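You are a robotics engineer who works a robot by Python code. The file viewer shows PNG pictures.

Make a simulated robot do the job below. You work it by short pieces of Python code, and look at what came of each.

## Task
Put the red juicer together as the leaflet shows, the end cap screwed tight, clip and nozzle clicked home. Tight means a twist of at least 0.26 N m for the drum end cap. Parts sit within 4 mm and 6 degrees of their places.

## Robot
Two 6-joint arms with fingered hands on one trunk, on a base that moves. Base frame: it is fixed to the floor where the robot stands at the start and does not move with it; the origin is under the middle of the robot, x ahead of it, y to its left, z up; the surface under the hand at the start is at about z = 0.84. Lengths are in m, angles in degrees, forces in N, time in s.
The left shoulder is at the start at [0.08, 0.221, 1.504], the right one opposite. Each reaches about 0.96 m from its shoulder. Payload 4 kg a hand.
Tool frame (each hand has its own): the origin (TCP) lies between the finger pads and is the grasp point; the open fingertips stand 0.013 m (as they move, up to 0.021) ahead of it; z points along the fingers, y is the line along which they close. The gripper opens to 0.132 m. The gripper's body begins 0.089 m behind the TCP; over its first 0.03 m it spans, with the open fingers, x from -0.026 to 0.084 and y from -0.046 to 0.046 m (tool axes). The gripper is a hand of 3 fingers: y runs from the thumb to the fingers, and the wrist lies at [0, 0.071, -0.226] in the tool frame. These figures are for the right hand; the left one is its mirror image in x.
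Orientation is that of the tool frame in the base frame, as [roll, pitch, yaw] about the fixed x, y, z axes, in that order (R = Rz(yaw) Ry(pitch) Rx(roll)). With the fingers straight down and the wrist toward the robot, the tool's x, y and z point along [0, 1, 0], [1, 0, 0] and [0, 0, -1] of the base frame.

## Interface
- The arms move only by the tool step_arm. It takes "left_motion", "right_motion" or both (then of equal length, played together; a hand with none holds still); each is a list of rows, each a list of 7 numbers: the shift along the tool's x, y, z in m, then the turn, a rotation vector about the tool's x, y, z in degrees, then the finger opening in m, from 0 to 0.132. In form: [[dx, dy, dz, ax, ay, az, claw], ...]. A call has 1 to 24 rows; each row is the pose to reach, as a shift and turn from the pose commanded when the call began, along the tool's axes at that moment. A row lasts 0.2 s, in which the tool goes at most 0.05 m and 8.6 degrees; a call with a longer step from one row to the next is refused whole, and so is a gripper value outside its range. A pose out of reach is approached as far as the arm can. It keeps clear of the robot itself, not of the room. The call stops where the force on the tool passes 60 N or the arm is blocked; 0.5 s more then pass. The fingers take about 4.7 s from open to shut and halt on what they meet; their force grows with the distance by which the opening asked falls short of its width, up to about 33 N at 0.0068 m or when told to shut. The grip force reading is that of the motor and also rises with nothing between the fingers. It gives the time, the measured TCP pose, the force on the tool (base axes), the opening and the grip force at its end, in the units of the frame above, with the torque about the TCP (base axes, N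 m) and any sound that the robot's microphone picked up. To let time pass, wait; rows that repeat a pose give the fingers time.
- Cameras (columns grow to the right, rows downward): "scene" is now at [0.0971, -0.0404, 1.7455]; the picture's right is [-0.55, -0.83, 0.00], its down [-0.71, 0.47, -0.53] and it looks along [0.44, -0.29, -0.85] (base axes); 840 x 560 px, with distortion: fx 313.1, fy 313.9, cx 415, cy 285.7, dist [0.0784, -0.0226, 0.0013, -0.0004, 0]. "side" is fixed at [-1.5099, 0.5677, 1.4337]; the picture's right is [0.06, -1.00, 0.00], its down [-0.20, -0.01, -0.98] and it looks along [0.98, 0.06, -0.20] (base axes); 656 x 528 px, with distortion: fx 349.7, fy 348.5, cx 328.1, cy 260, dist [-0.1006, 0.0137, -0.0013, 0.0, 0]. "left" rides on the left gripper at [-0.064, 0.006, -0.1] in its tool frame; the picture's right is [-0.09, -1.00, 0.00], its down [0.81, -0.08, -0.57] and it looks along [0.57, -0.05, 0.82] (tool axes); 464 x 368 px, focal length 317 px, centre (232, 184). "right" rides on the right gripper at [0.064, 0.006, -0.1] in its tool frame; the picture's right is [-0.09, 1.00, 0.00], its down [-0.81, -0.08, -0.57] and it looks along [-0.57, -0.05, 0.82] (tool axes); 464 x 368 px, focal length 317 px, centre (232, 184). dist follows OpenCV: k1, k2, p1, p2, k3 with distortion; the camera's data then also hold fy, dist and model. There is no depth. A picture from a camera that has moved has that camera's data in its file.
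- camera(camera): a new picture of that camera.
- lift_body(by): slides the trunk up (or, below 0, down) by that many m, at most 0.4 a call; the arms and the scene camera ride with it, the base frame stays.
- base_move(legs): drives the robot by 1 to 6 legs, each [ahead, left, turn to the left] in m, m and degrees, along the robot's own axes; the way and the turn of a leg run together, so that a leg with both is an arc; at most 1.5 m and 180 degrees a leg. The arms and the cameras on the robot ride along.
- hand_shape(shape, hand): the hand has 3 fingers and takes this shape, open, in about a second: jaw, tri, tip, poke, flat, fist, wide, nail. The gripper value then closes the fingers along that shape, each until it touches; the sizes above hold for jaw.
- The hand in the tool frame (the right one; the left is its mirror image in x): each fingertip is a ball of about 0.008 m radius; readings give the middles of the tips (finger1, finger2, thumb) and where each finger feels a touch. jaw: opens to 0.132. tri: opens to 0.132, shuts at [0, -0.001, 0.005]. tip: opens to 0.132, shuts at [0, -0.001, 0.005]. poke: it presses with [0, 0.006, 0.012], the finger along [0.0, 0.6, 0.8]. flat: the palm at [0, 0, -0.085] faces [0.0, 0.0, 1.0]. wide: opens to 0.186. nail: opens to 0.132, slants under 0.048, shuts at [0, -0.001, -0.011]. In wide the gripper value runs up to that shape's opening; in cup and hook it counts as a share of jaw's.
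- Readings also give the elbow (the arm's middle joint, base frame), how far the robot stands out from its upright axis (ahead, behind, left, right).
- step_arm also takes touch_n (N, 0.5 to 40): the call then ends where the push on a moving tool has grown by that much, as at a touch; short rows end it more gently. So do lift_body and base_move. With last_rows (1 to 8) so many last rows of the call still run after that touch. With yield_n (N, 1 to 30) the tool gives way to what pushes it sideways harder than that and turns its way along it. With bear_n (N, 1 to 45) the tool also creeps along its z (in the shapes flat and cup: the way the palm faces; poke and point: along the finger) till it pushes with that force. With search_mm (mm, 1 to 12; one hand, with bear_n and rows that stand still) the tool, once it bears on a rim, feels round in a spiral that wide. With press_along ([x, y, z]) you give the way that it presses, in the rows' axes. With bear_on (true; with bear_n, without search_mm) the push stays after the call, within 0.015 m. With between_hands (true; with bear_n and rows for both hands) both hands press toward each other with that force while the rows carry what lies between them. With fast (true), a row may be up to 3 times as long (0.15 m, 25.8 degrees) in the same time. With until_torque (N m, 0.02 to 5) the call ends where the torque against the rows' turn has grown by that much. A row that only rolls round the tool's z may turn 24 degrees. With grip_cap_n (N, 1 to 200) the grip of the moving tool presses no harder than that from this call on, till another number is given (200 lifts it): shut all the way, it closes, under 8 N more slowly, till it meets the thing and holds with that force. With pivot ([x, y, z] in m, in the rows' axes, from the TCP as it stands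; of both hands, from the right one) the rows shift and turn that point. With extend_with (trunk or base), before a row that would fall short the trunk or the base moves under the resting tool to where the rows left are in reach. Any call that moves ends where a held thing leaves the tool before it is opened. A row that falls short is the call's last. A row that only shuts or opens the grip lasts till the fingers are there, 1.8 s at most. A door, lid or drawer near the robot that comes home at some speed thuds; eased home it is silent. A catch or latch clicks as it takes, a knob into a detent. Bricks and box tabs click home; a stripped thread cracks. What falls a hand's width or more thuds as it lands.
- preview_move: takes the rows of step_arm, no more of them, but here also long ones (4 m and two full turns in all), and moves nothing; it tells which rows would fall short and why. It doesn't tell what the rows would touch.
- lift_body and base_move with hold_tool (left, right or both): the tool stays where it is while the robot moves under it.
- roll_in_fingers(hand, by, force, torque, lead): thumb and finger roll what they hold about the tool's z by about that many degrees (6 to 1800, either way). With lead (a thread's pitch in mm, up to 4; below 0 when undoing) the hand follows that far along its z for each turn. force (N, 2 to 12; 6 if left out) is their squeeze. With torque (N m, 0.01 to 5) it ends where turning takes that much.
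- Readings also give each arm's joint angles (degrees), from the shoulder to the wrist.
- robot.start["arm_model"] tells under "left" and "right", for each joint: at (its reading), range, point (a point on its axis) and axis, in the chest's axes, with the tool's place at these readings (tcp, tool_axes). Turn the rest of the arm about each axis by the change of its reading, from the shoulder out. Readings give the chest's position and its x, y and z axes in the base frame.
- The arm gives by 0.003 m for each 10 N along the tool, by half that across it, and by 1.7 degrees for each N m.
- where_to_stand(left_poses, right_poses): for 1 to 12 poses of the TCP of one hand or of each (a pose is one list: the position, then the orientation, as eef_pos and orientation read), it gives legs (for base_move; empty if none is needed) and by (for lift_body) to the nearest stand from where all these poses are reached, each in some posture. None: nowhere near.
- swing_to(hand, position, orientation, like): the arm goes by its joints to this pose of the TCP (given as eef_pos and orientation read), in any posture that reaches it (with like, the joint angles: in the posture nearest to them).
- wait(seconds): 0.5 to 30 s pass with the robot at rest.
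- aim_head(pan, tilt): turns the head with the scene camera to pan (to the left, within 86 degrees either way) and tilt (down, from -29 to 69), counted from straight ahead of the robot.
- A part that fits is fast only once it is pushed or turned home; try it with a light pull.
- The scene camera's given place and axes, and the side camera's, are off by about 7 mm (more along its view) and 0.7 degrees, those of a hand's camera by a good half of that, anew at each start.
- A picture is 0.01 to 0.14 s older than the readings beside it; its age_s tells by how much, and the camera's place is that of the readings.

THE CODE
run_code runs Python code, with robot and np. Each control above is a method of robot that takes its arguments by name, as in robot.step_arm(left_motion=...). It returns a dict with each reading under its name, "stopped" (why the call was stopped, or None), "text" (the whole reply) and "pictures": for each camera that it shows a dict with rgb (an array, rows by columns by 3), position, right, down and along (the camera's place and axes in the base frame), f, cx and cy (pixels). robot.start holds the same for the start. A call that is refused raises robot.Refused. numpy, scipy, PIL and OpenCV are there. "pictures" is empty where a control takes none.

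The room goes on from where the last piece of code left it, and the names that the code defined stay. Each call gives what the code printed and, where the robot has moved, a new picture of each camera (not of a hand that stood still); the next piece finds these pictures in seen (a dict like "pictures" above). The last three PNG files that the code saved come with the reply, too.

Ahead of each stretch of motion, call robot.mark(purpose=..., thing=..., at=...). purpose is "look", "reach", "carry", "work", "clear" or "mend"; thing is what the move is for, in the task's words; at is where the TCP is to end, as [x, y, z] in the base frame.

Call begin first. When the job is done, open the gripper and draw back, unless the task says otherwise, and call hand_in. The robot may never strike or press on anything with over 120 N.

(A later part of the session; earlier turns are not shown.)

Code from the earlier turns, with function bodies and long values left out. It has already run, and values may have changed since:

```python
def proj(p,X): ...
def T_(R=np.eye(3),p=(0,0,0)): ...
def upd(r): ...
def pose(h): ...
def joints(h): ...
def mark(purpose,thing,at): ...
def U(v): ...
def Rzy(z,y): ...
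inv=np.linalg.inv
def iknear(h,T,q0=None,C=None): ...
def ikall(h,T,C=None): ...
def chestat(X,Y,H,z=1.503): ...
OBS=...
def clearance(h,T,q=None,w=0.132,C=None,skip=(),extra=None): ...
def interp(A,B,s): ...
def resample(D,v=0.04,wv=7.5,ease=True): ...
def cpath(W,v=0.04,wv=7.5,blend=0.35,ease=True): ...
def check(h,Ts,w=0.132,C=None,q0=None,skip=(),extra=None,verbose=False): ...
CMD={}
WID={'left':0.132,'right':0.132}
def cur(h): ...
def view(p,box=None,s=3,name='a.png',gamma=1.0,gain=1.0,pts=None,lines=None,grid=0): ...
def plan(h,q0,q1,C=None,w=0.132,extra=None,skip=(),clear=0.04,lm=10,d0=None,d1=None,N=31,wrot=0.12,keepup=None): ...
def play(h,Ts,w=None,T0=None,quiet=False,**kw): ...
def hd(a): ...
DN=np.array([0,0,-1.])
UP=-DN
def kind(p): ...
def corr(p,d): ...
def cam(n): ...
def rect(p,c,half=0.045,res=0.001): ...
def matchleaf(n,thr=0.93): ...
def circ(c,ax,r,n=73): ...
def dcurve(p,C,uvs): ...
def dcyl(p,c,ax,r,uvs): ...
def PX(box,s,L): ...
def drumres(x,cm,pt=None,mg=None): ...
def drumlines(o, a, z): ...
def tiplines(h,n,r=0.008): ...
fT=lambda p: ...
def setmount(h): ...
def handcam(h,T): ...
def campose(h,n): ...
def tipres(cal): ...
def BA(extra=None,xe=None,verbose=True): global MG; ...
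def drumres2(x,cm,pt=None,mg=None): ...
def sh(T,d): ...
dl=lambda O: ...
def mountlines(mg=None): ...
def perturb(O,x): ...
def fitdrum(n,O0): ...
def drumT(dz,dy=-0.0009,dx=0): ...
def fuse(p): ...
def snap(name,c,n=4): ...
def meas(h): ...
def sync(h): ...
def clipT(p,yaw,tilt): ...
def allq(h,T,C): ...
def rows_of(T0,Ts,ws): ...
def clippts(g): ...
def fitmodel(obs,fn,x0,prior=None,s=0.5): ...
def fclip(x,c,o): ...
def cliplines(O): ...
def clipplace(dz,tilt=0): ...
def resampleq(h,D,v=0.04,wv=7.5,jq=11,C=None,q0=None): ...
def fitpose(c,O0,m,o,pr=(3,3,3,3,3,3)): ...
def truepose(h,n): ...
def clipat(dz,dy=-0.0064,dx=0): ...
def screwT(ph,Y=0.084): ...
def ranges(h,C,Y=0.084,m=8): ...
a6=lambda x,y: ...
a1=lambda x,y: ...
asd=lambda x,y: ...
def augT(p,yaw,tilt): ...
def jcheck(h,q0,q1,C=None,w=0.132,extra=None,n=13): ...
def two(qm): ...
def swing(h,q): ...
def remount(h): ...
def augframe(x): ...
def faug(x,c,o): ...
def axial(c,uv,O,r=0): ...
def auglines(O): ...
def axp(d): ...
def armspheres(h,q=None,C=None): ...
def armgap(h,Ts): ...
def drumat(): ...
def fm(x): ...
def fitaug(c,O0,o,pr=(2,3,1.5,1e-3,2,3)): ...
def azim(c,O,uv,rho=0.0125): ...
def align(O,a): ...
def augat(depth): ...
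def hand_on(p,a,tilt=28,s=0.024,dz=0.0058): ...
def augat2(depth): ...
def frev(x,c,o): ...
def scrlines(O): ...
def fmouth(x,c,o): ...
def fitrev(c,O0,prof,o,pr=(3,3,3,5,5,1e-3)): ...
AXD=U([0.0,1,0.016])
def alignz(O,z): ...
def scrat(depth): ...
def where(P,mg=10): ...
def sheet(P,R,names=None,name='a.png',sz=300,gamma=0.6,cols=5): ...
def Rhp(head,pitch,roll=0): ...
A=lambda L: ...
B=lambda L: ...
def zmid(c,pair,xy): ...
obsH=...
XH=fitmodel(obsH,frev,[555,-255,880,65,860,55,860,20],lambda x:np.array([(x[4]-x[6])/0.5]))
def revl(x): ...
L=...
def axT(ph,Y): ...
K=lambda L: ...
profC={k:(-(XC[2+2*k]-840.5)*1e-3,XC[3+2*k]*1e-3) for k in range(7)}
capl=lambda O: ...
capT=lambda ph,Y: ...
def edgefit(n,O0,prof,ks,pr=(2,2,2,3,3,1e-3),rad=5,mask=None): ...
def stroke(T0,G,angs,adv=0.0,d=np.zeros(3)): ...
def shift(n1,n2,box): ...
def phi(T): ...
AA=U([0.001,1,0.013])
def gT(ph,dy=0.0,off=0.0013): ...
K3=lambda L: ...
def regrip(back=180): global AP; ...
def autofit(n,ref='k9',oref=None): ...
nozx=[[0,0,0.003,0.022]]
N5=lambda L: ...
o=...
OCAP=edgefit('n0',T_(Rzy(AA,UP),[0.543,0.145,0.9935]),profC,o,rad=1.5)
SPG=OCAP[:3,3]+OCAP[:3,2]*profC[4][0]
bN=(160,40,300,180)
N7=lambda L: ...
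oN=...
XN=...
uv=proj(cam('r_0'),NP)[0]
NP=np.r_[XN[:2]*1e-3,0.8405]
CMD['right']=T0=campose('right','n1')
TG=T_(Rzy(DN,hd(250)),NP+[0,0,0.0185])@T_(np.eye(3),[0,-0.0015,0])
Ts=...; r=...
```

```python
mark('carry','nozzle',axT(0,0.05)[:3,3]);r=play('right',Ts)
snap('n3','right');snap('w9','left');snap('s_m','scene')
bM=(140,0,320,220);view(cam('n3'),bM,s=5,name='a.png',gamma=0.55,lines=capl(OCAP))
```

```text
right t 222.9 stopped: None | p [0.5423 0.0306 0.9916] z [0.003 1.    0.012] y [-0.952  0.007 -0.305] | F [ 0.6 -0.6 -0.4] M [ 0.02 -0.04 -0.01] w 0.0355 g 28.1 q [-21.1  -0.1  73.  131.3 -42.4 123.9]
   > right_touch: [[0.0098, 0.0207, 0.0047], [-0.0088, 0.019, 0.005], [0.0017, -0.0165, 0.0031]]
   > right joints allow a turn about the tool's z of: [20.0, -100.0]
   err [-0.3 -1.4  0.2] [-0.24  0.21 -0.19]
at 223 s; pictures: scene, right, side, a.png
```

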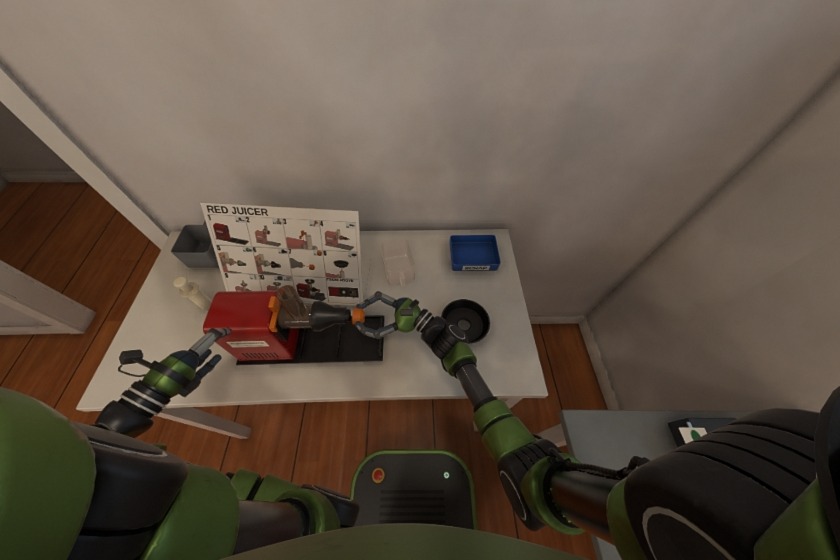

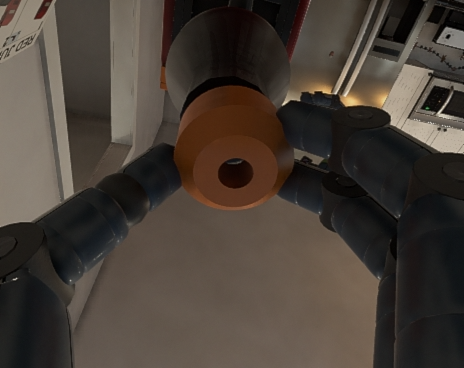

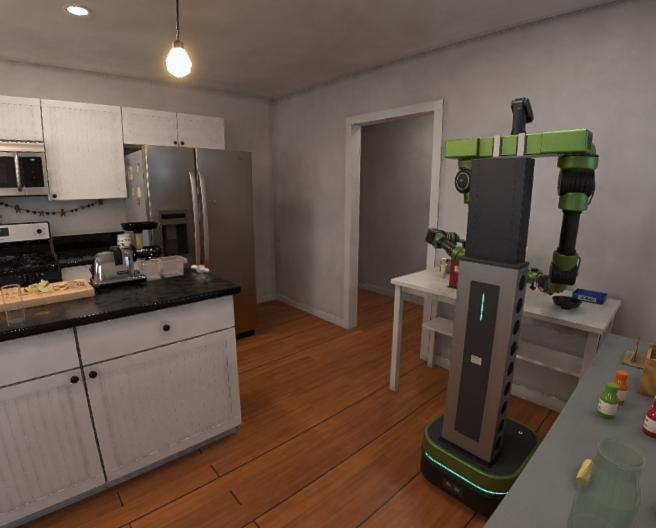

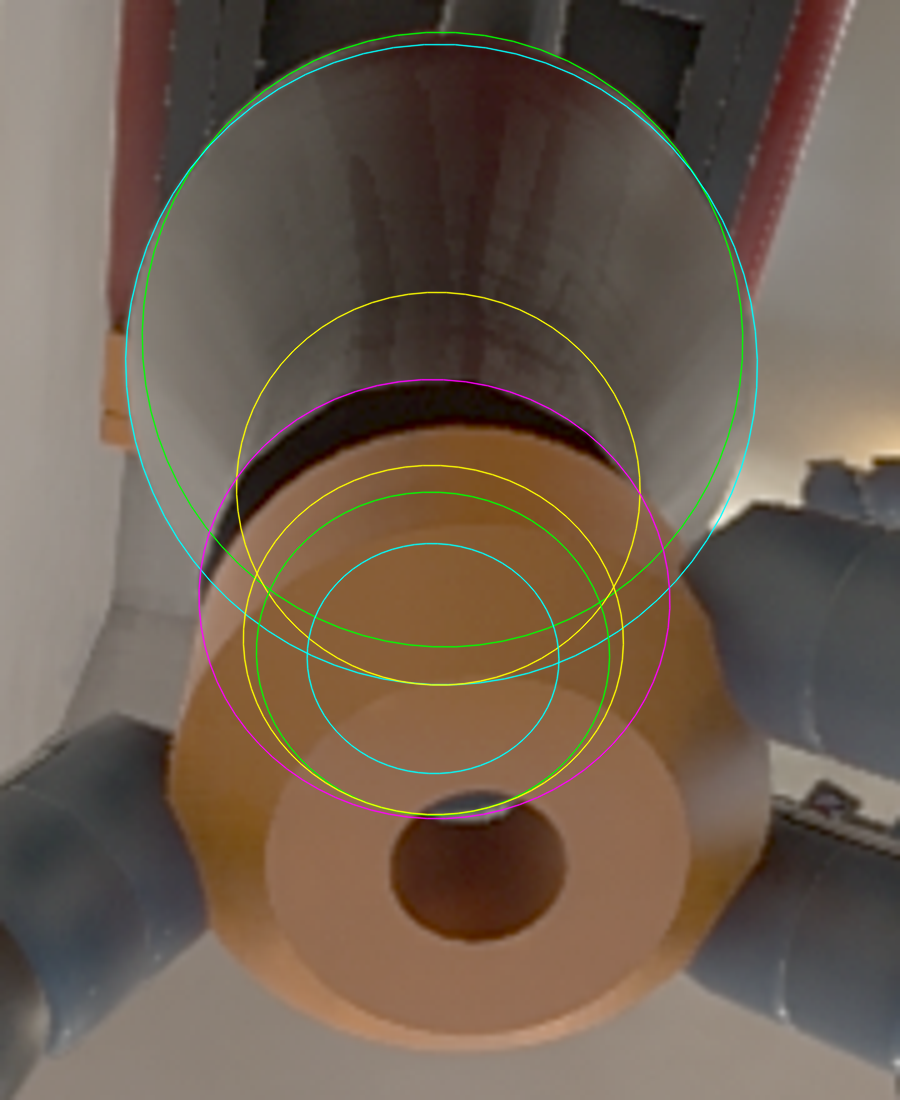

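```python
M5=lambda L:PX(bM,5,L)
profN={k:(-(XN[2+2*k]-840.5)*1e-3,XN[3+2*k]*1e-3) for k in range(4)}
oN3={0:M5([(462,425),(370,440),(290,480),(225,548),(550,438),(620,473),(675,525)]),1:M5([(468,523),(370,540),(260,592),(195,675),(170,770),(230,950),(330,1025),(468,1052),(600,1025),(680,978),(771,790)]),2:M5([(476,678),(380,697),(300,755),(266,860),(310,968),(476,1035),(640,968),(690,860),(650,745),(570,695)]),3:M5([(478,791),(391,866),(478,941),(566,866),(416,813),(540,813),(416,919),(540,919)])}
Tc=campose('right','n3');O=edgefit('n3',Tc@T_(np.eye(3),[0,0.002,0.018]),profN,oN3,pr=(3,3,3,6,6,1e-3),rad=1.5)
GN=inv(Tc)@O;print(GN[:3,3]*1e3,GN[:3,2],O[:3,3],O[:3,2])
nozl=lambda O:[circ(O[:3,3]+O[:3,2]*a,O[:3,2],b) for a,b in profN.values()]
view(cam('n3'),(140,60,320,220),s=5,name='a.png',gamma=0.55,lines=nozl(O))
view(cam('w9'),(290,200,400,300),s=8,name='b.png',gamma=0.6,lines=nozl(O)[:2]+capl(OCAP)[3:5])
view(cam('s_m'),(320,295,380,340),s=16,name='c.png',gamma=0.6,lines=nozl(O)[:2]+capl(OCAP)[3:5])
```

```text
[ 1.83  0.24 -0.11  2.99 -0.47 -0.  ] [-0.1 -0.1 -0.3 -0.2 -0.1  0.3  0.4  0.2  0.6 -0.7  0.1  0.1  0.3 -0.1  0.1 -0.6 -0.2 -0.4 -0.1  0.3  0.1 -0.   0.3  0.1 -0.3 -0.1  0.2  0.  -0.4
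 -0.1  0.3  0.4 -0.2  0.1  0.1  0.1]
[ 1.8264  2.2361 17.886 ] [-0.0081 -0.0522  0.9986] [0.5414 0.0489 0.9892] [0.0486 0.9981 0.0374]
at 223 s; pictures: a.png, b.png, c.png
```

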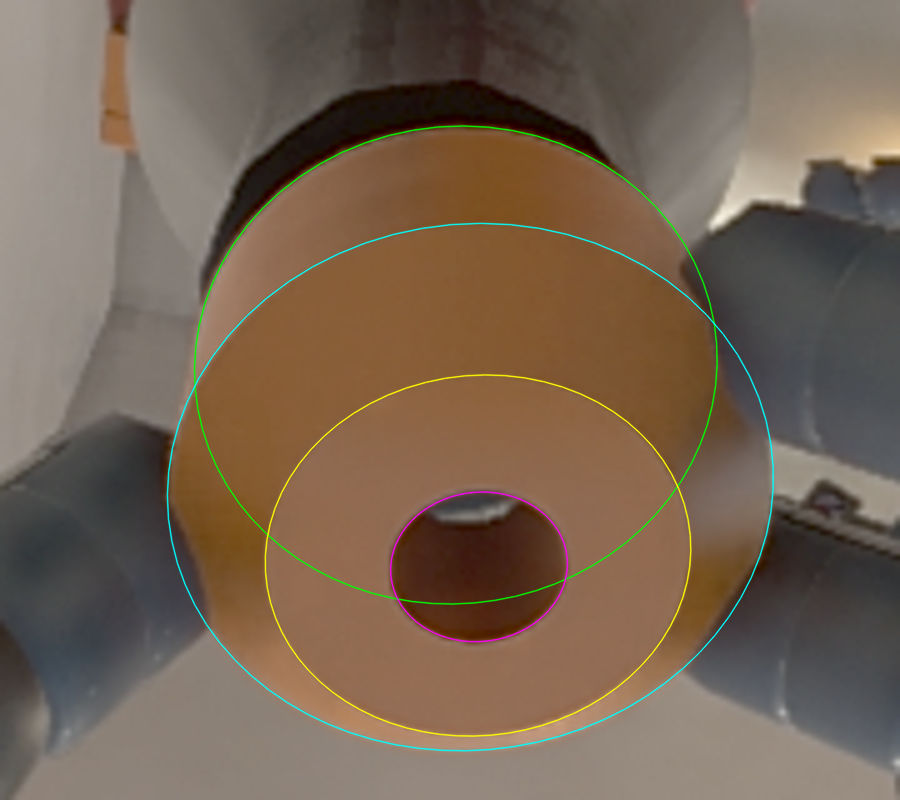

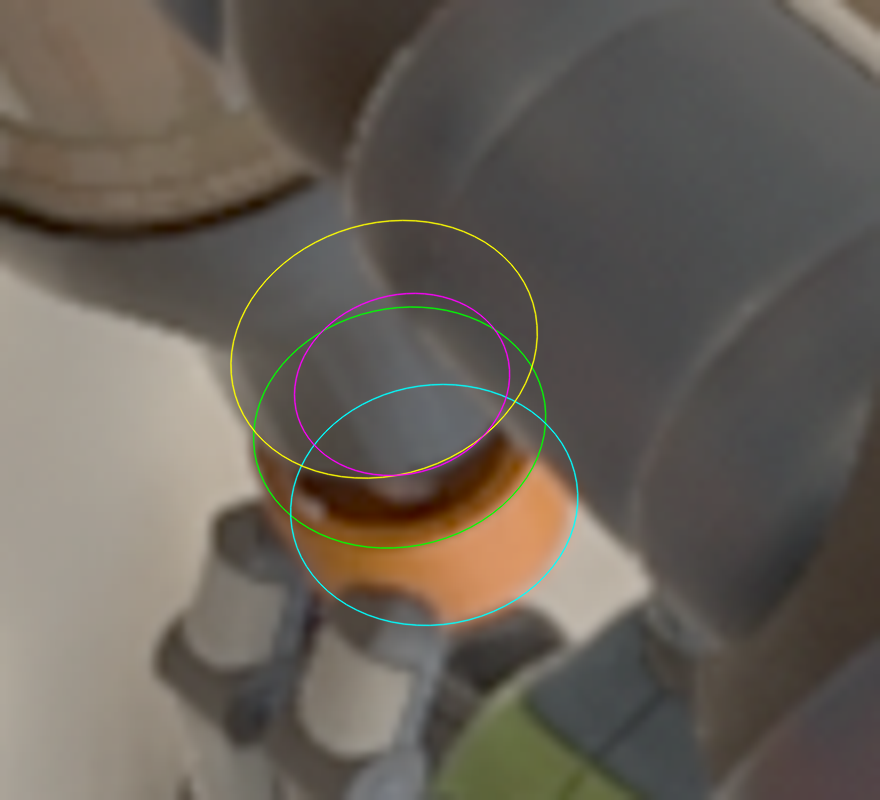

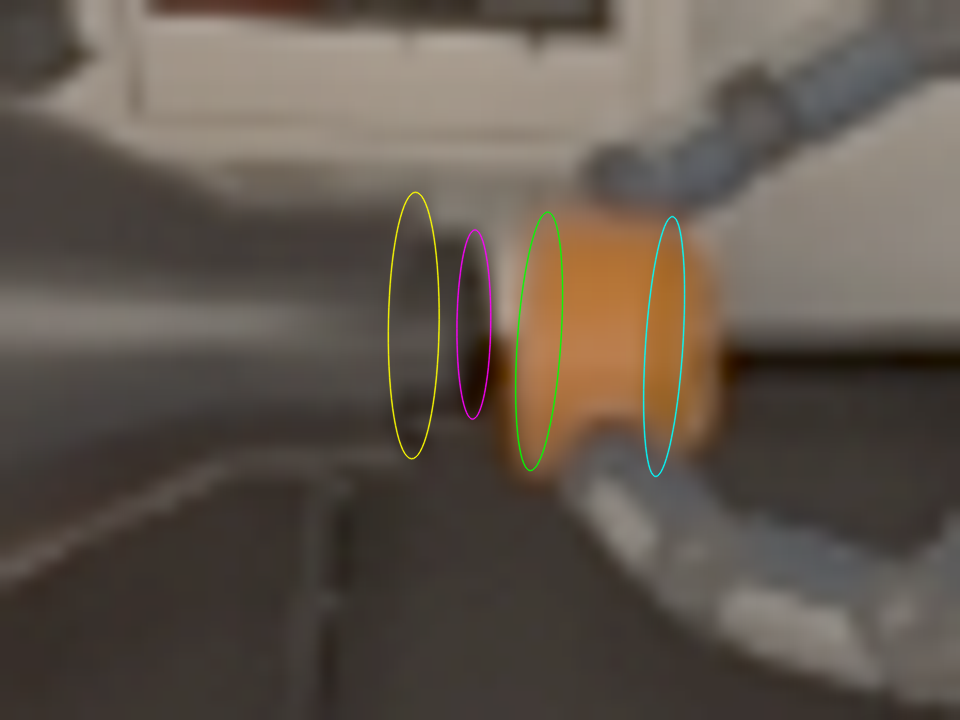

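```python
GN[:3,:3]=Rzy(GN[:3,2],[0,1,0]);CMD['right']=Tc
SP=np.array([0.5431,0.0605,0.9929]);SA=U([0,1,0.014])
def nozT(Y,ph=-18): return T_(Rzy(SA,[-np.cos(np.radians(ph)),0,np.sin(np.radians(ph))]),SP+SA*(Y-SP[1]))@inv(GN)
Ts=[nozT(0.052),nozT(0.055)]+[nozT(Y) for Y in np.arange(0.0575,0.0741,0.0015)]
r=play('right',Ts,touch_n=7)
snap('n4','right');snap('s_n','scene');O=campose('right','n4')@GN;print(O[:3,3],O[:3,2],(pose('right')@GN)[:3,3])
view(cam('n4'),bM,s=4,name='a.png',gamma=0.55,lines=nozl(O)+mountlines())
view(cam('s_n'),(320,295,380,340),s=14,name='c.png',gamma=0.6,lines=nozl(O)[:2]+capl(OCAP)[3:4])
```

```text
right t 225.5 stopped: stopped in row 10 (right hand): the force on the tool changed by as much as was asked; the commanded pose now lies on the row's line, as far along as the tool got | p [0.5451 0.0446 0.9974] z [-0.051  0.999 -0.007] y [-0.949 -0.051 -0.311] | F [-0.  -1.1 -1.2] M [ 0.01  0.01 -0.01] w 0.0343 g 27.7 q [-21.9   2.   72.2 127.3 -42.8 127. ]
   > right_touch: [[0.0094, 0.0198, 0.0049], [-0.0094, 0.0187, 0.0046], [0.0017, -0.0183, 0.0035]]
   > right joints allow a turn about the tool's z of: [20.0, -100.0]
   > stopped in row 10 (right hand): the force on the tool changed by as much as was asked; the commanded pose now lies on the row's line, as far along as the tool got
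   err [ -0.4 -11.6   1.7] [ 0.2  -0.07  0.24]
[0.5435 0.0619 0.9947] [-0.0034  0.9998  0.019 ] [0.5427 0.0624 0.9949]
at 225 s; pictures: scene, right, side, a.png, c.png
```

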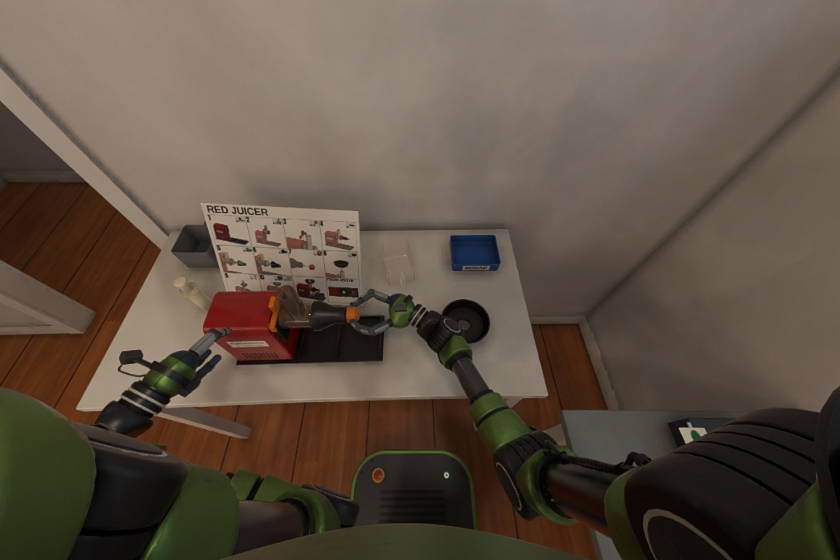

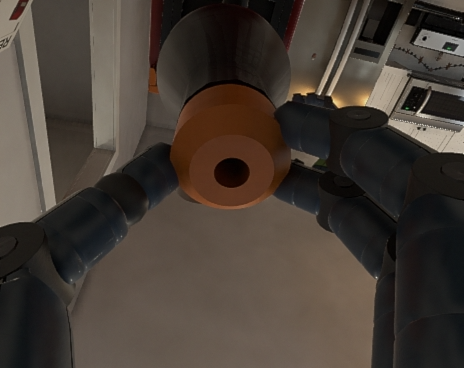

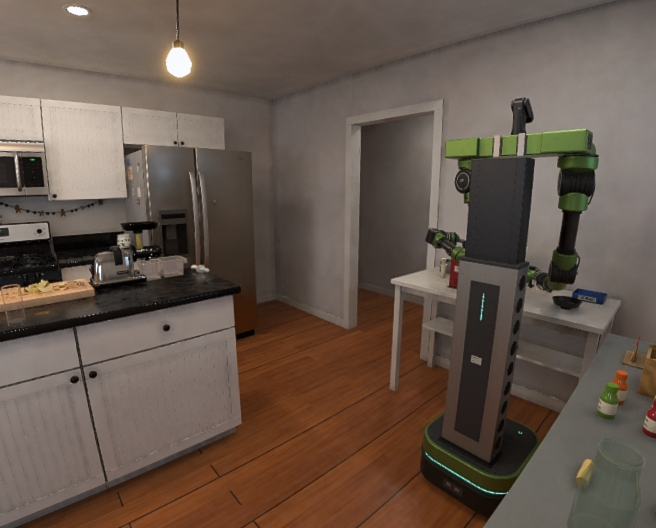

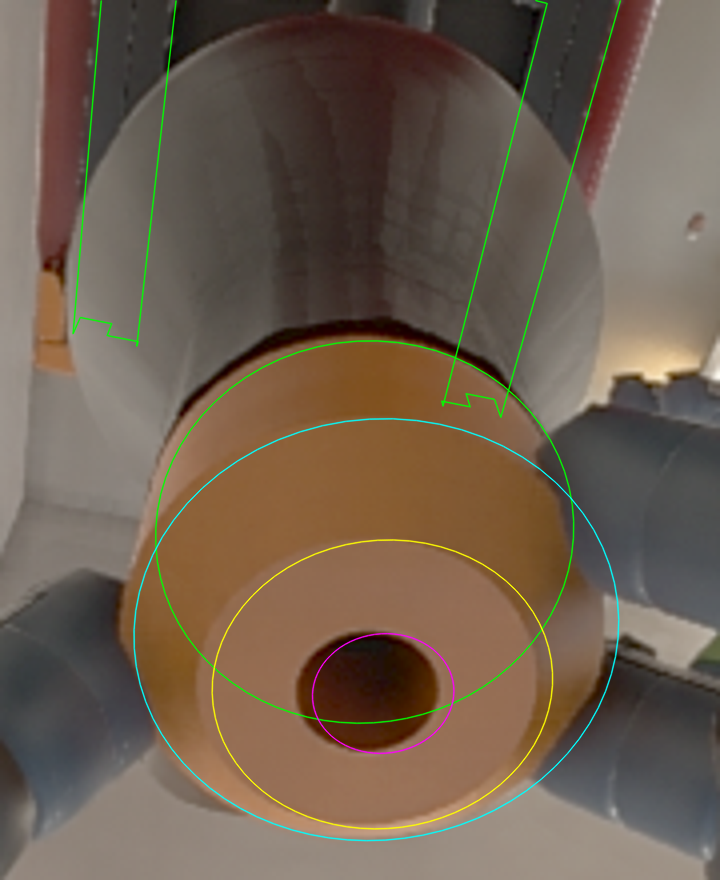

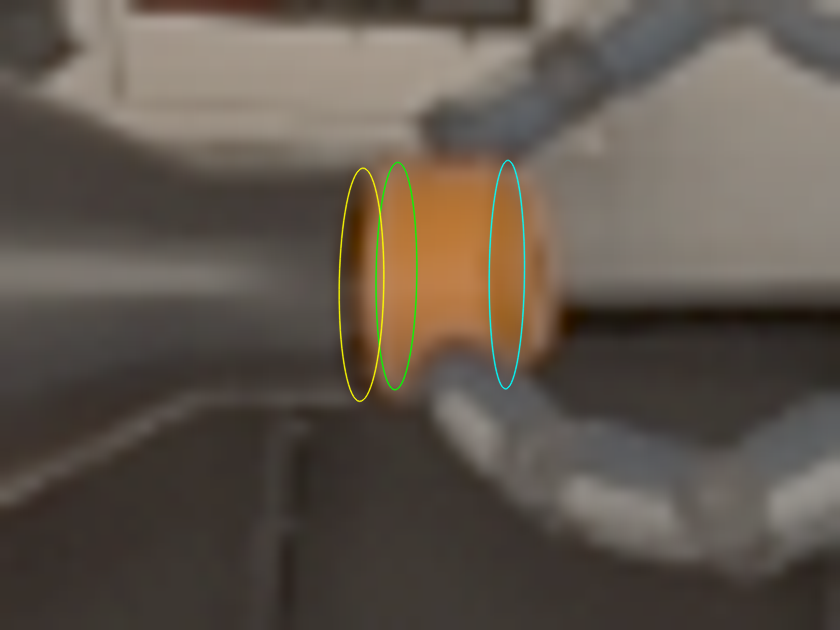

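```python
M4=lambda L:PX(bM,4,L)
Tc=campose('right','n4')
On=edgefit('n4',Tc@GN,profN,{k:v+np.array([-3.5,-1]) for k,v in oN3.items()},pr=(3,3,3,6,6,1e-3),rad=2)
oc={0:M4([(340,13),(250,28),(440,33)]),1:M4([(66,290),(80,375),(603,290),(590,365),(85,190),(580,190)])}
Oc=edgefit('n4',OCAP,profC,oc,pr=(1,1,1,0.5,0.5,1e-3),rad=2)
print('nozzle',On[:3,3],On[:3,2],'\ncap',Oc[:3,3],Oc[:3,2],Oc[:3,3]+Oc[:3,2]*profC[4][0])
view(cam('n4'),(150,0,310,130),s=7,name='a.png',gamma=0.5,lines=[nozl(On)[0],capl(Oc)[3],capl(Oc)[0]])
snap('w10','left');view(cam('w10'),(290,200,400,300),s=8,name='b.png',gamma=0.6,lines=nozl(On)[:2]+capl(Oc)[3:4])
```

```text
[ 0.76 -0.73  0.03 -1.22  0.93 -0.  ] [ 0.1  0.1 -0.1  0.  -0.2  0.  -0.7 -0.3  0.4 -0.1  0.3 -0.1  0.1 -0.7 -0.1 -0.3  0.4  0.4  0.1  0.1  0.   0.1  0.   0.3 -0.   0.1  0.  -0.2 -0.1
 -0.  -0.3  0.4  0.1 -0.1  0.2 -0. ]
[-1.01  1.73  0.24  0.12  0.05 -0.  ] [ 0.2 -0.2 -0.5  0.4 -0.3  0.2 -0.3  0.1  0.6]
nozzle [0.5444 0.0619 0.9942] [-0.0186  0.9998 -0.0031] 
cap [0.5437 0.1453 0.9957] [-0.0026  0.9999  0.0136] [0.544  0.0592 0.9945]
at 225 s; pictures: a.png, b.png
```

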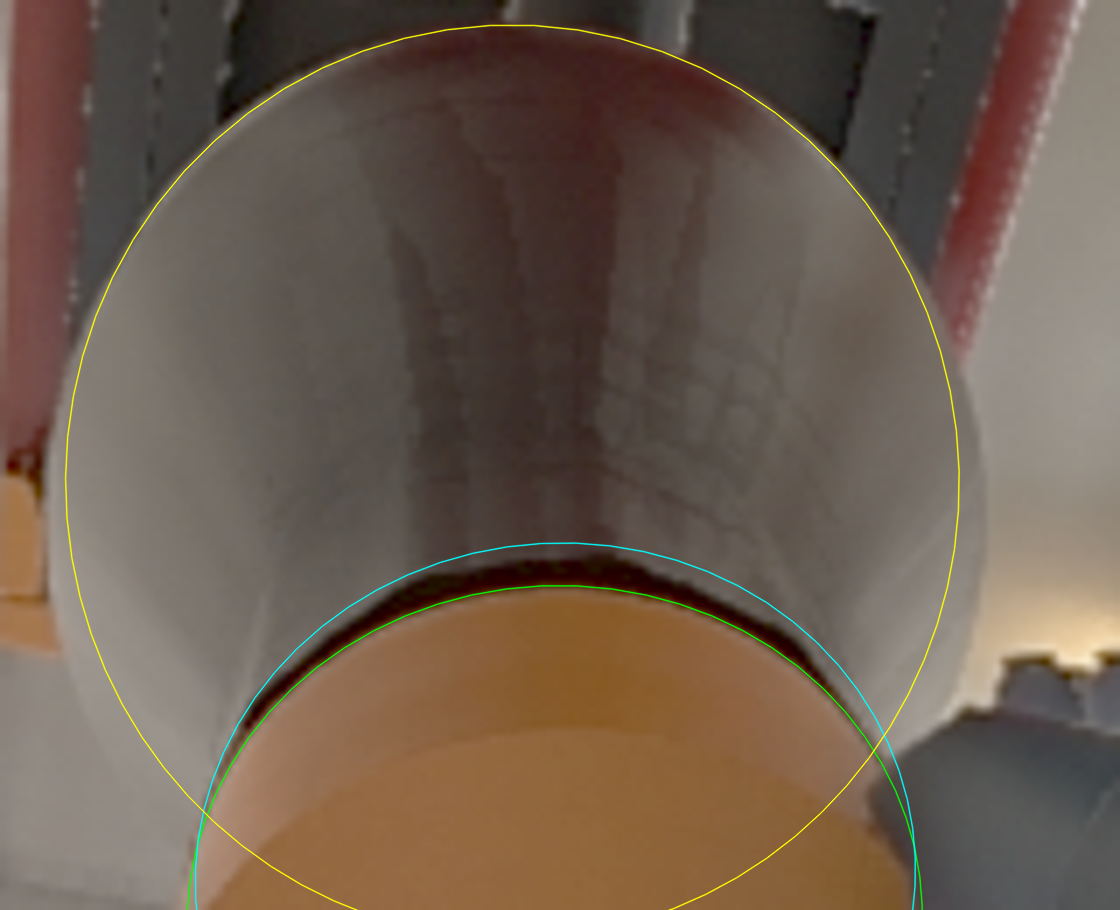

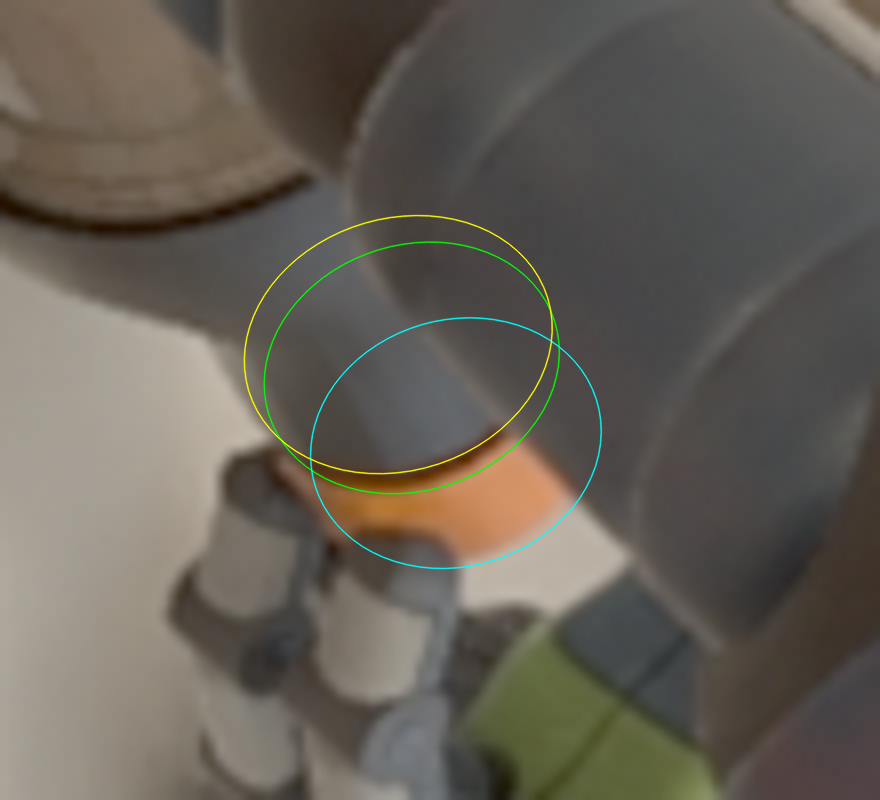

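```python
T0=sync('right')
Ts=[sh(T0,SA*d+np.array([0,0,-0.0006])) for d in np.arange(0.0015,0.0136,0.0015)]
mark('work','nozzle',Ts[-1][:3,3])
r=play('right',Ts,touch_n=18)
snap('n5','right');snap('s_o','scene');O=campose('right','n5')@GN;print(O[:3,3],O[:3,2],(pose('right')@GN)[:3,3])
view(cam('n5'),bM,s=4,name='a.png',gamma=0.55,lines=mountlines())
view(cam('s_o'),(320,295,380,340),s=14,name='c.png',gamma=0.6)
print(shift('s_n','s_o',(200,285,270,368)))
```

```text
right t 227.6 stopped: None | p [0.5444 0.0502 0.9966] z [-0.048  0.999 -0.003] y [-0.949 -0.047 -0.311] | F [ -3.1 -14.5   0.5] M [-0.04  0.02 -0.04] w 0.0345 g 28.0 q [-23.2   2.5  71.5 129.  -41.9 125.5]
   > right_touch: [[0.0099, 0.0196, 0.0055], [-0.0085, 0.0181, 0.0051], [0.0028, -0.0186, 0.0033]]
   > right joints allow a turn about the tool's z of: [20.0, -100.0]
   > heard: snap
   err [-1.6 -7.4 -0.2] [ 0.13  0.   -0.12]
[0.5426 0.068  0.994 ] [0.0004 0.9998 0.0218] [0.542  0.068  0.9941]
[-0.3781  0.1736]
at 228 s; pictures: scene, right, side, a.png, c.png
```

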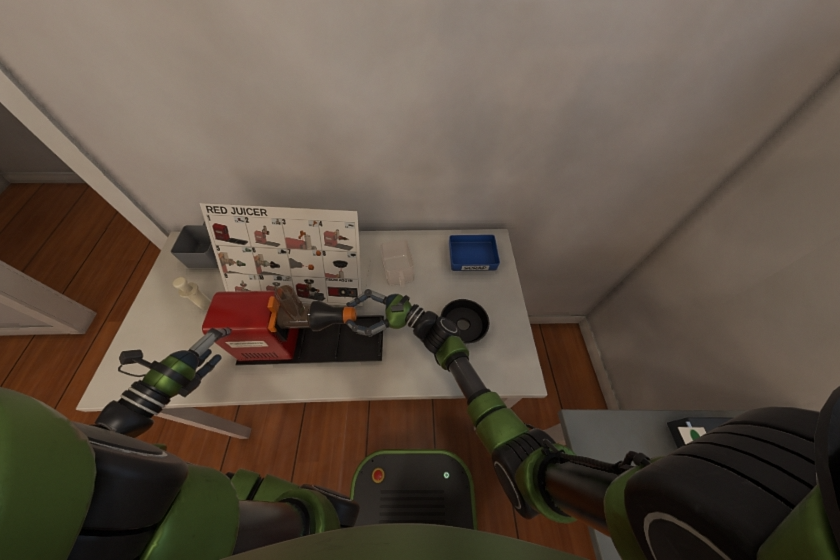

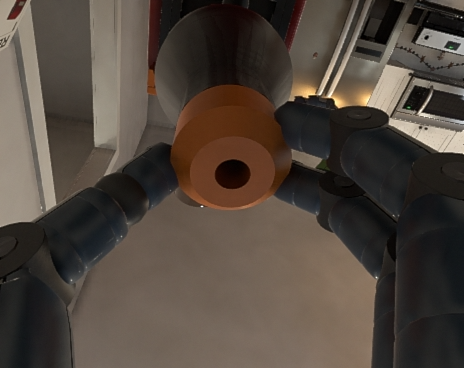

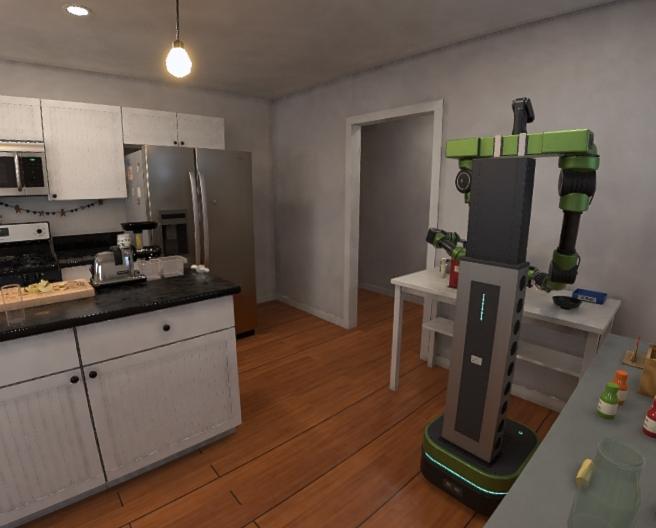

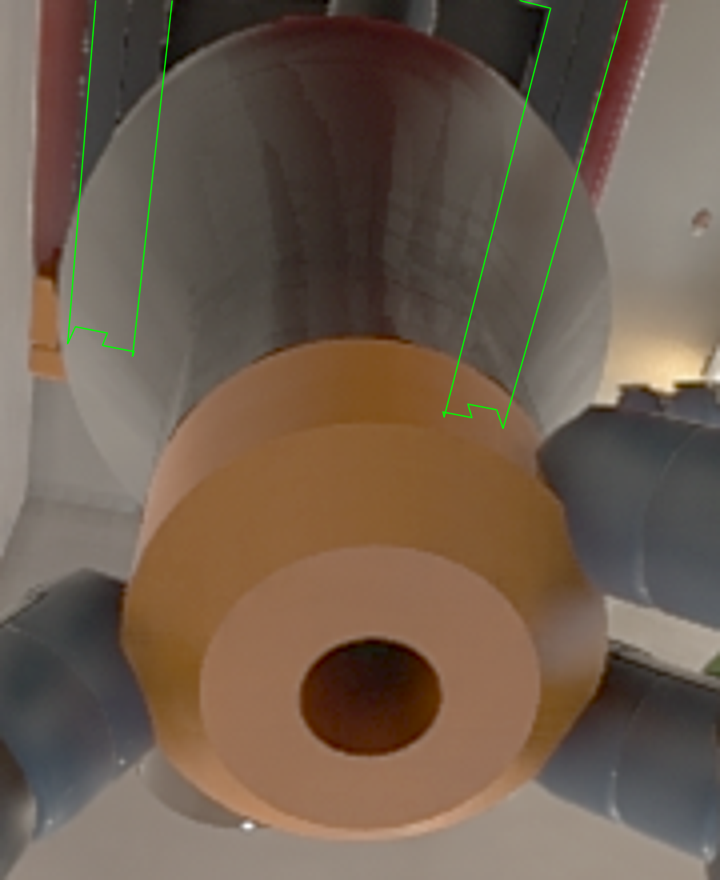

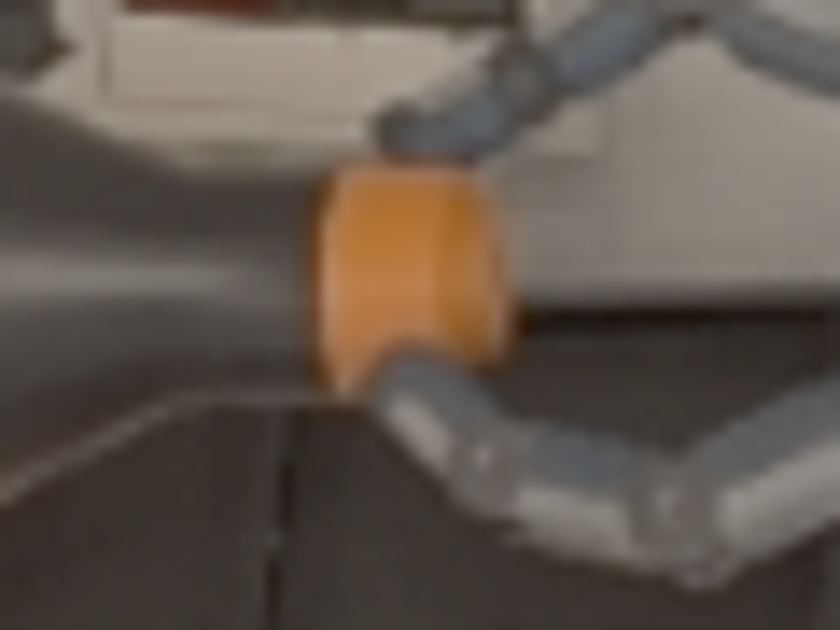

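```python
T0=cur('right')
r=play('right',[sh(T0,-SA*d) for d in (0.004,0.008,0.0102)])
snap('n6','right');O=campose('right','n6')@GN;print(O[:3,3])
view(cam('n6'),bM,s=4,name='a.png',gamma=0.55,lines=mountlines())
```

```text
right t 228.5 stopped: None | p [0.5452 0.0497 0.9956] z [-0.048  0.999 -0.004] y [-0.949 -0.047 -0.311] | F [-1.   1.3 -1.7] M [ 0.01  0.02 -0.08] w 0.0346 g 28.2 q [-22.6   2.3  71.7 128.3 -42.4 126.1]
   > right_touch: [[0.01, 0.02, 0.0047], [-0.0093, 0.0179, 0.0053], [0.0022, -0.0178, 0.0033]]
   > right joints allow a turn about the tool's z of: [20.0, -100.0]
   err [-0.8  2.3 -1. ] [ 0.04  0.   -0.14]
[0.5433 0.0676 0.9933]
at 228 s; pictures: scene, side, a.png
```

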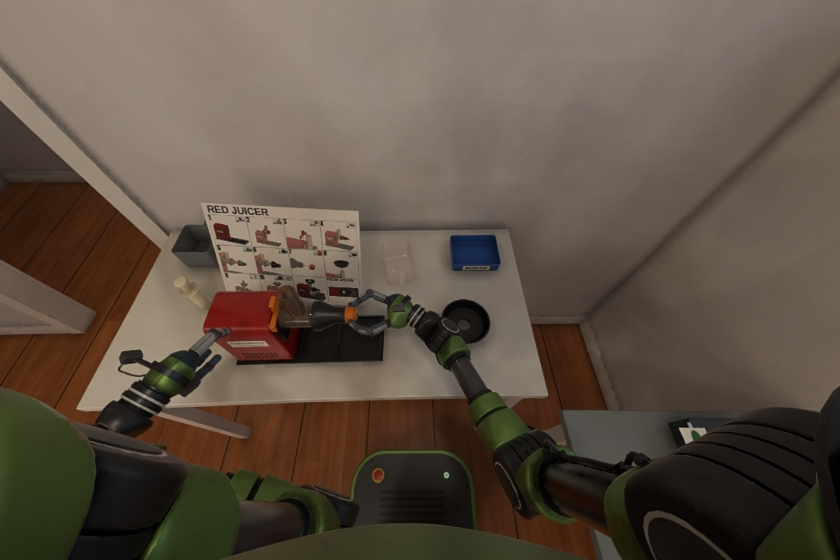

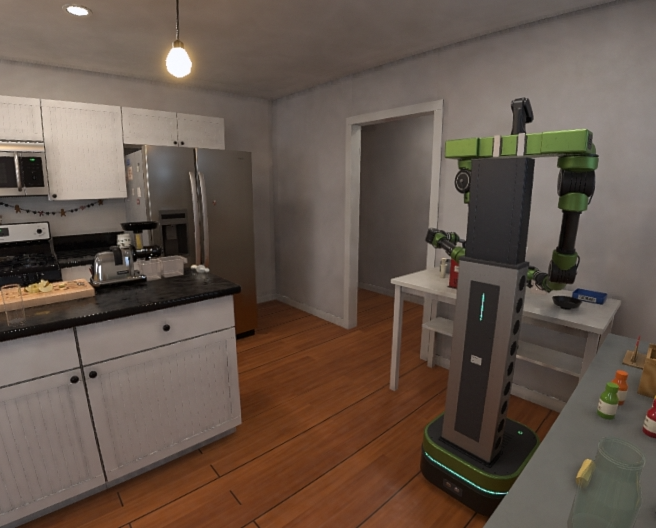

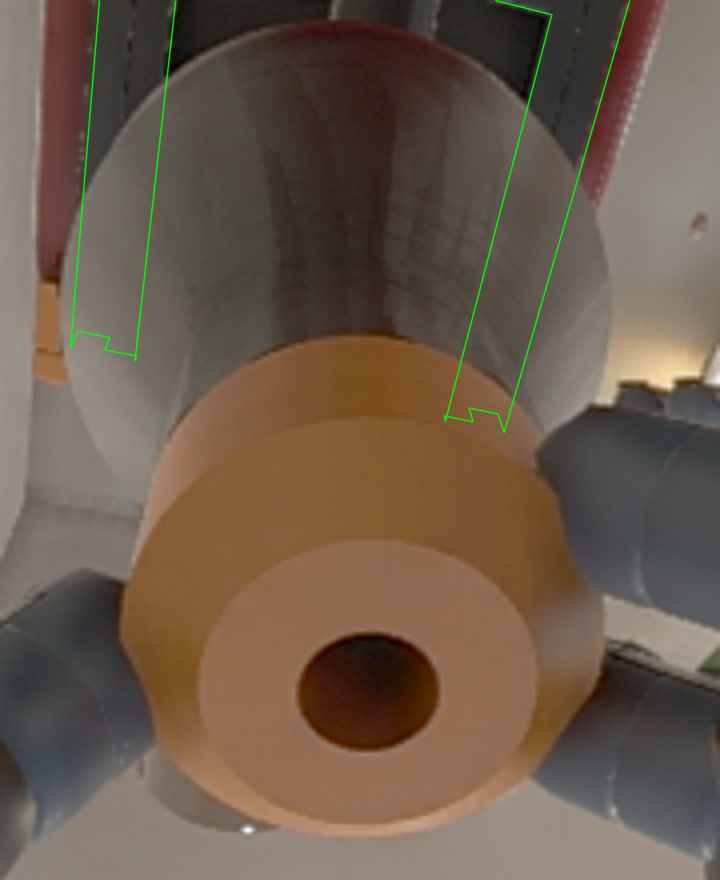

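```python
C4=lambda L:PX((220,200,464,368),4,L)
obsH['n1']={0:C4([(55,540),(75,450),(150,365),(300,275),(450,225),(620,203),(85,625)]),1:C4([(160,440),(250,530),(420,582),(600,565),(700,530)]),2:C4([(368,415),(400,463),(470,472)]),3:C4([(382,398),(420,345),(530,318),(598,342),(605,385),(550,432),(460,447),(400,430)]),4:C4([(85,550),(110,455),(180,383),(330,300),(480,250),(640,228)])}
XH=fitmodel(obsH,frev,[574,-259.5,884.6,71,861.4,56.6,861.4,20.3,860,17.5,884.6,68],lambda x:np.array([(x[4]-x[6])/0.3,(x[6]-x[8]-1.5)/1,(x[2]-x[10])/0.1]))
view(cam('n1'),(220,200,464,368),s=4,name='a.png',gamma=0.45,lines=revl(XH))
CH=np.array([0.543,0.182,1.109]);chl=lambda c:[circ(c,UP,0.0207)]
view(cam('w10'),(380,140,464,230),s=9,name='b.png',gamma=0.7,lines=chl(CH))
view(cam('g9'),(140,0,260,60),s=8,name='c.png',gamma=0.6,lines=chl(CH))
```

```text
[ 573.88 -258.02  887.35   71.24  864.45   55.34  864.23   20.61  861.46   17.75  887.43   66.44] 
+- [0.69 0.59 0.66 0.25 0.75 0.38 0.74 0.26 0.73 0.17 0.66 0.31] max res px 3.0 nz 0.29
at 228 s; pictures: a.png, b.png, c.png
```

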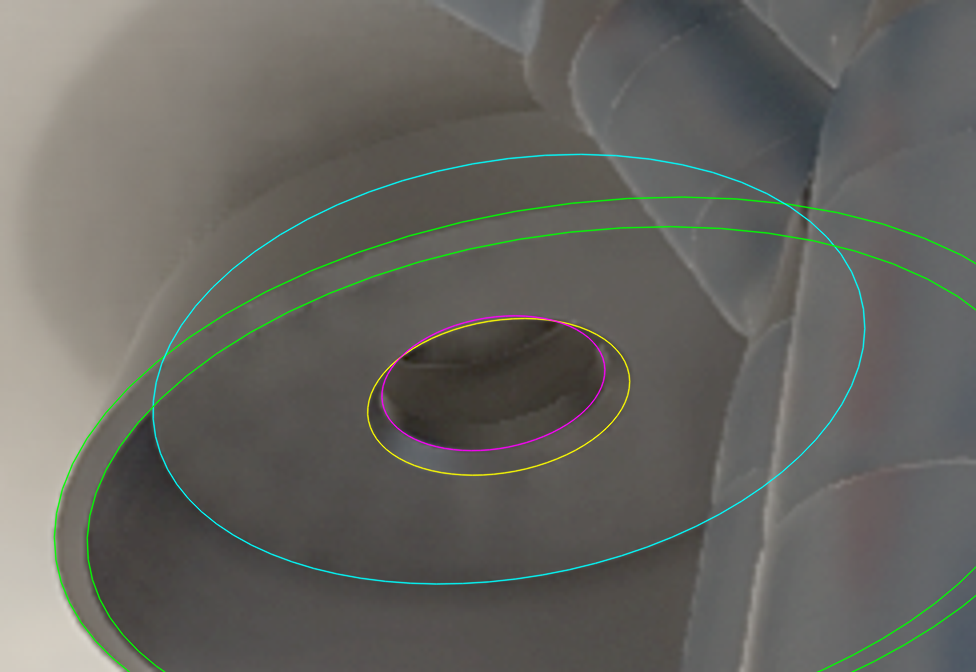

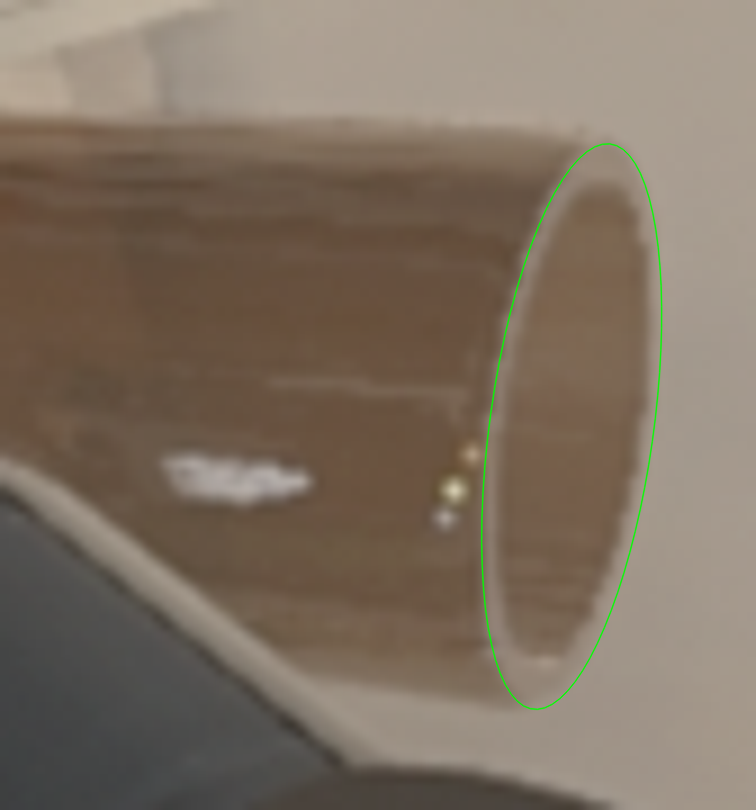

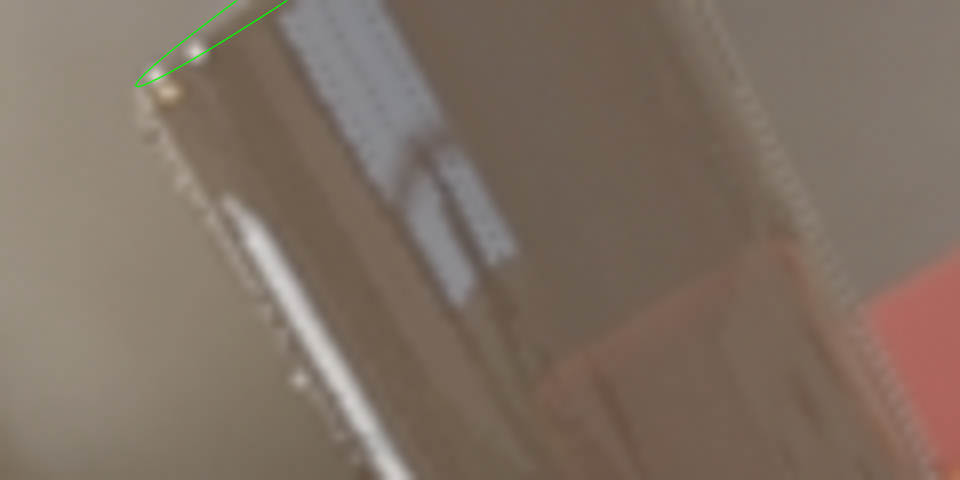

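```python
OBS.pop('noz',None);OBS['screen']=([0.521,0.04,0.971],[0.565,0.1,1.015]);OBS['hopper']=([0.503,-0.33,0.84],[0.645,-0.187,0.888])
HP=np.r_[XH[:2]*1e-3,0.8405]
T0=sync('right');TB=sh(T0,-SA*0.035);qB=iknear('right',TB,joints('right'))
hopx=[[0.05*np.cos(a),0.05*np.sin(a),0.005,0.025] for a in np.radians(np.arange(0,360,40))]+[[0,0,0.025,0.028]]
for cz in (1.48,1.56):
  C=chestat(0.066,-0.0965,-1.1,cz)
  for yaw in (150,165,180,270,285,300):
    print(cz,yaw,allq('right',T_(Rzy(DN,hd(yaw)),[0.543,0.182,1.17]),C),allq('right',T_(Rzy(DN,hd(yaw)),[0.543,0.182,1.12]),C))
for yaw in (120,140,250,270):
    T=T_(Rzy(DN,hd(yaw)),HP+[0,0,0.08])
    for q in ikall('right',T):
        if q[3]+q[5]<0: continue
        D1=plan('right',qB,q,w=0.13);print(yaw,q.round(0),len(resample(D1)),L(D1))
```

```text
1.48 150 [[-59, 51, 67, -43, -109, -110], [-59, 51, 67, 137, 109, 70]] [[-59, 48, 63, -42, -104, -106], [-59, 48, 63, 138, 104, 74]]
1.48 165 [[-58, 48, 72, -39, -102, -123], [-58, 48, 72, 141, 102, 57]] [[-58, 44, 70, -38, -98, -119], [-58, 44, 70, 142, 98, 61]]
1.48 180 [[-58, 45, 78, -33, -96, -135], [-58, 45, 78, 147, 96, 45]] [[-58, 42, 75, -33, -91, -132], [-58, 42, 75, 147, 91, 48]]
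1.48 270 [[-48, 43, 81, 26, -92, 145], [-48, 43, 81, -154, 92, -35]] [[-48, 40, 78, 26, -87, 143], [-48, 40, 78, -154, 87, -37]]
1.48 285 [[-47, 45, 77, 34, -97, 133], [-47, 45, 77, -146, 97, -47]] [[-47, 42, 74, 34, -92, 129], [-47, 42, 74, -146, 92, -51]]
1.48 300 [[-46, 48, 71, 40, -103, 120], [-46, 48, 71, -140, 103, -60]] [[-46, 45, 69, 39, -99, 116], [-46, 45, 69, -141, 99, -64]]
1.56 150 [[-59, 46, 61, -41, -101, -103], [-59, 46, 61, 139, 101, 77]] [[-59, 45, 55, -40, -96, -98], [-59, 45, 55, 140, 96, 82]]
1.56 165 [[-58, 43, 67, -38, -94, -116], [-58, 43, 67, 142, 94, 64]] [[-58, 41, 62, -38, -89, -112], [-58, 41, 62, 142, 89, 68]]
1.56 180 [[-58, 40, 73, -33, -88, -130], [-58, 40, 73, 147, 88, 50]] [[-58, 38, 68, -33, -82, -126], [-58, 38, 68, 147, 82, 54]]
1.56 270 [[-48, 38, 76, 26, -83, 141], [-48, 38, 76, -154, 83, -39]] [[-48, 36, 71, 27, -77, 138], [-48, 36, 71, -153, 77, -42]]
1.56 285 [[-47, 40, 72, 34, -89, 127], [-47, 40, 72, -146, 89, -53]] [[-47, 38, 67, 34, -83, 123], [-47, 38, 67, -146, 83, -57]]
1.56 300 [[-46, 43, 66, 39, -96, 114], [-46, 43, 66, -141, 96, -66]] [[-46, 42, 61, 39, -90, 110], [-46, 42, 61, -141, 90, -70]]
120 [-17.   5.  97. 141.  91.  72.] 18 (np.float64(0.29), 121)
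140 [-16.   2. 101. 147.  79.  55.] 17 (np.float64(0.29), 114)
250 [  0.   5.  98.  38. -88. 112.] 15 (np.float64(0.29), 101)
270 [   1.    8.   93.   41. -100.   96.] 16 (np.float64(0.29), 109)
at 228 s; pictures: none, as the robot has not moved
```

```python
TA=T_(Rzy(DN,hd(255)),HP+[0,0,0.075]);qA=[q for q in ikall('right',TA) if q[4]<0][0]
D=plan('right',qB,qA,w=0.132,clear=0.05,d0=[0,-1,0.3],d1=DN)
Ts=resampleq('right',[T0,interp(T0,TB,.5)]+D,v=0.03,wv=7.5);q=check('right',Ts[2:],0.132)
print([clearance('right',T,None,0.132)[:2] for T in Ts])
if q is not None:
    mark('clear','nozzle',TB[:3,3]);r=play('right',[sh(T0,SA*0.001)],w=0.056,grip_cap_n=200,quiet=True)
    mark('reach','hopper',HP+[0,0,0.035])
    r=play('right',Ts,w=list(np.linspace(0.058,0.132,len(Ts))))
    r=upd(robot.hand_shape(shape='wide',hand='right'));WID['right']=0.186;print(r['right_fingertips'],r['right_width'])
    snap('h1','right');snap('s_p','scene');view(cam('h1'),s=2.5,name='a.png',gamma=0.55,lines=revl(XH))
    view(cam('s_p'),(270,270,520,370),s=5,name='b.png',gamma=0.7)
```

```text
rows 15 margin (21.8, 12) clear (0.0134, 'hopper', 1, 14) max joint step 14.4 end [  1.   5.  96.  39. -90. 107.]
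[(0.0342, 'screen'), (0.041, 'hopper'), (0.0532, 'screen'), (0.0623, 'screen'), (0.0661, 'hopper'), (0.0738, 'hopper'), (0.0757, 'hopper'), (0.0619, 'hopper'), (0.0512, 'hopper'), (0.0495, 'hopper'), (0.0494, 'hopper'), (0.0495, 'hopper'), (0.0503, 'hopper'), (0.0508, 'hopper'), (0.0456, 'hopper'), (0.0259, 'hopper'), (0.0134, 'hopper')]
right t 233.3 stopped: None | p [ 0.575  -0.2582  0.9168] z [ 0.001 -0.004 -1.   ] y [-0.255 -0.967  0.003] | F [-0.2  0.2 -0.7] M [-0.01 -0.01  0.01] w 0.1321 g 0.2 q [  0.3   5.1  97.   38.6 -90.7 107.9]
   > right joints allow a turn about the tool's z of: [60.0, -40.0]
   err [ 0.3 -0.9  1. ] [-0.4   0.19  0.19]
[[0.0118, 0.1022, -0.012], [-0.0118, 0.1021, -0.0114], [-0.0002, -0.1023, -0.0144]] 0.1857
at 234 s; pictures: scene, right, side, a.png, b.png
```

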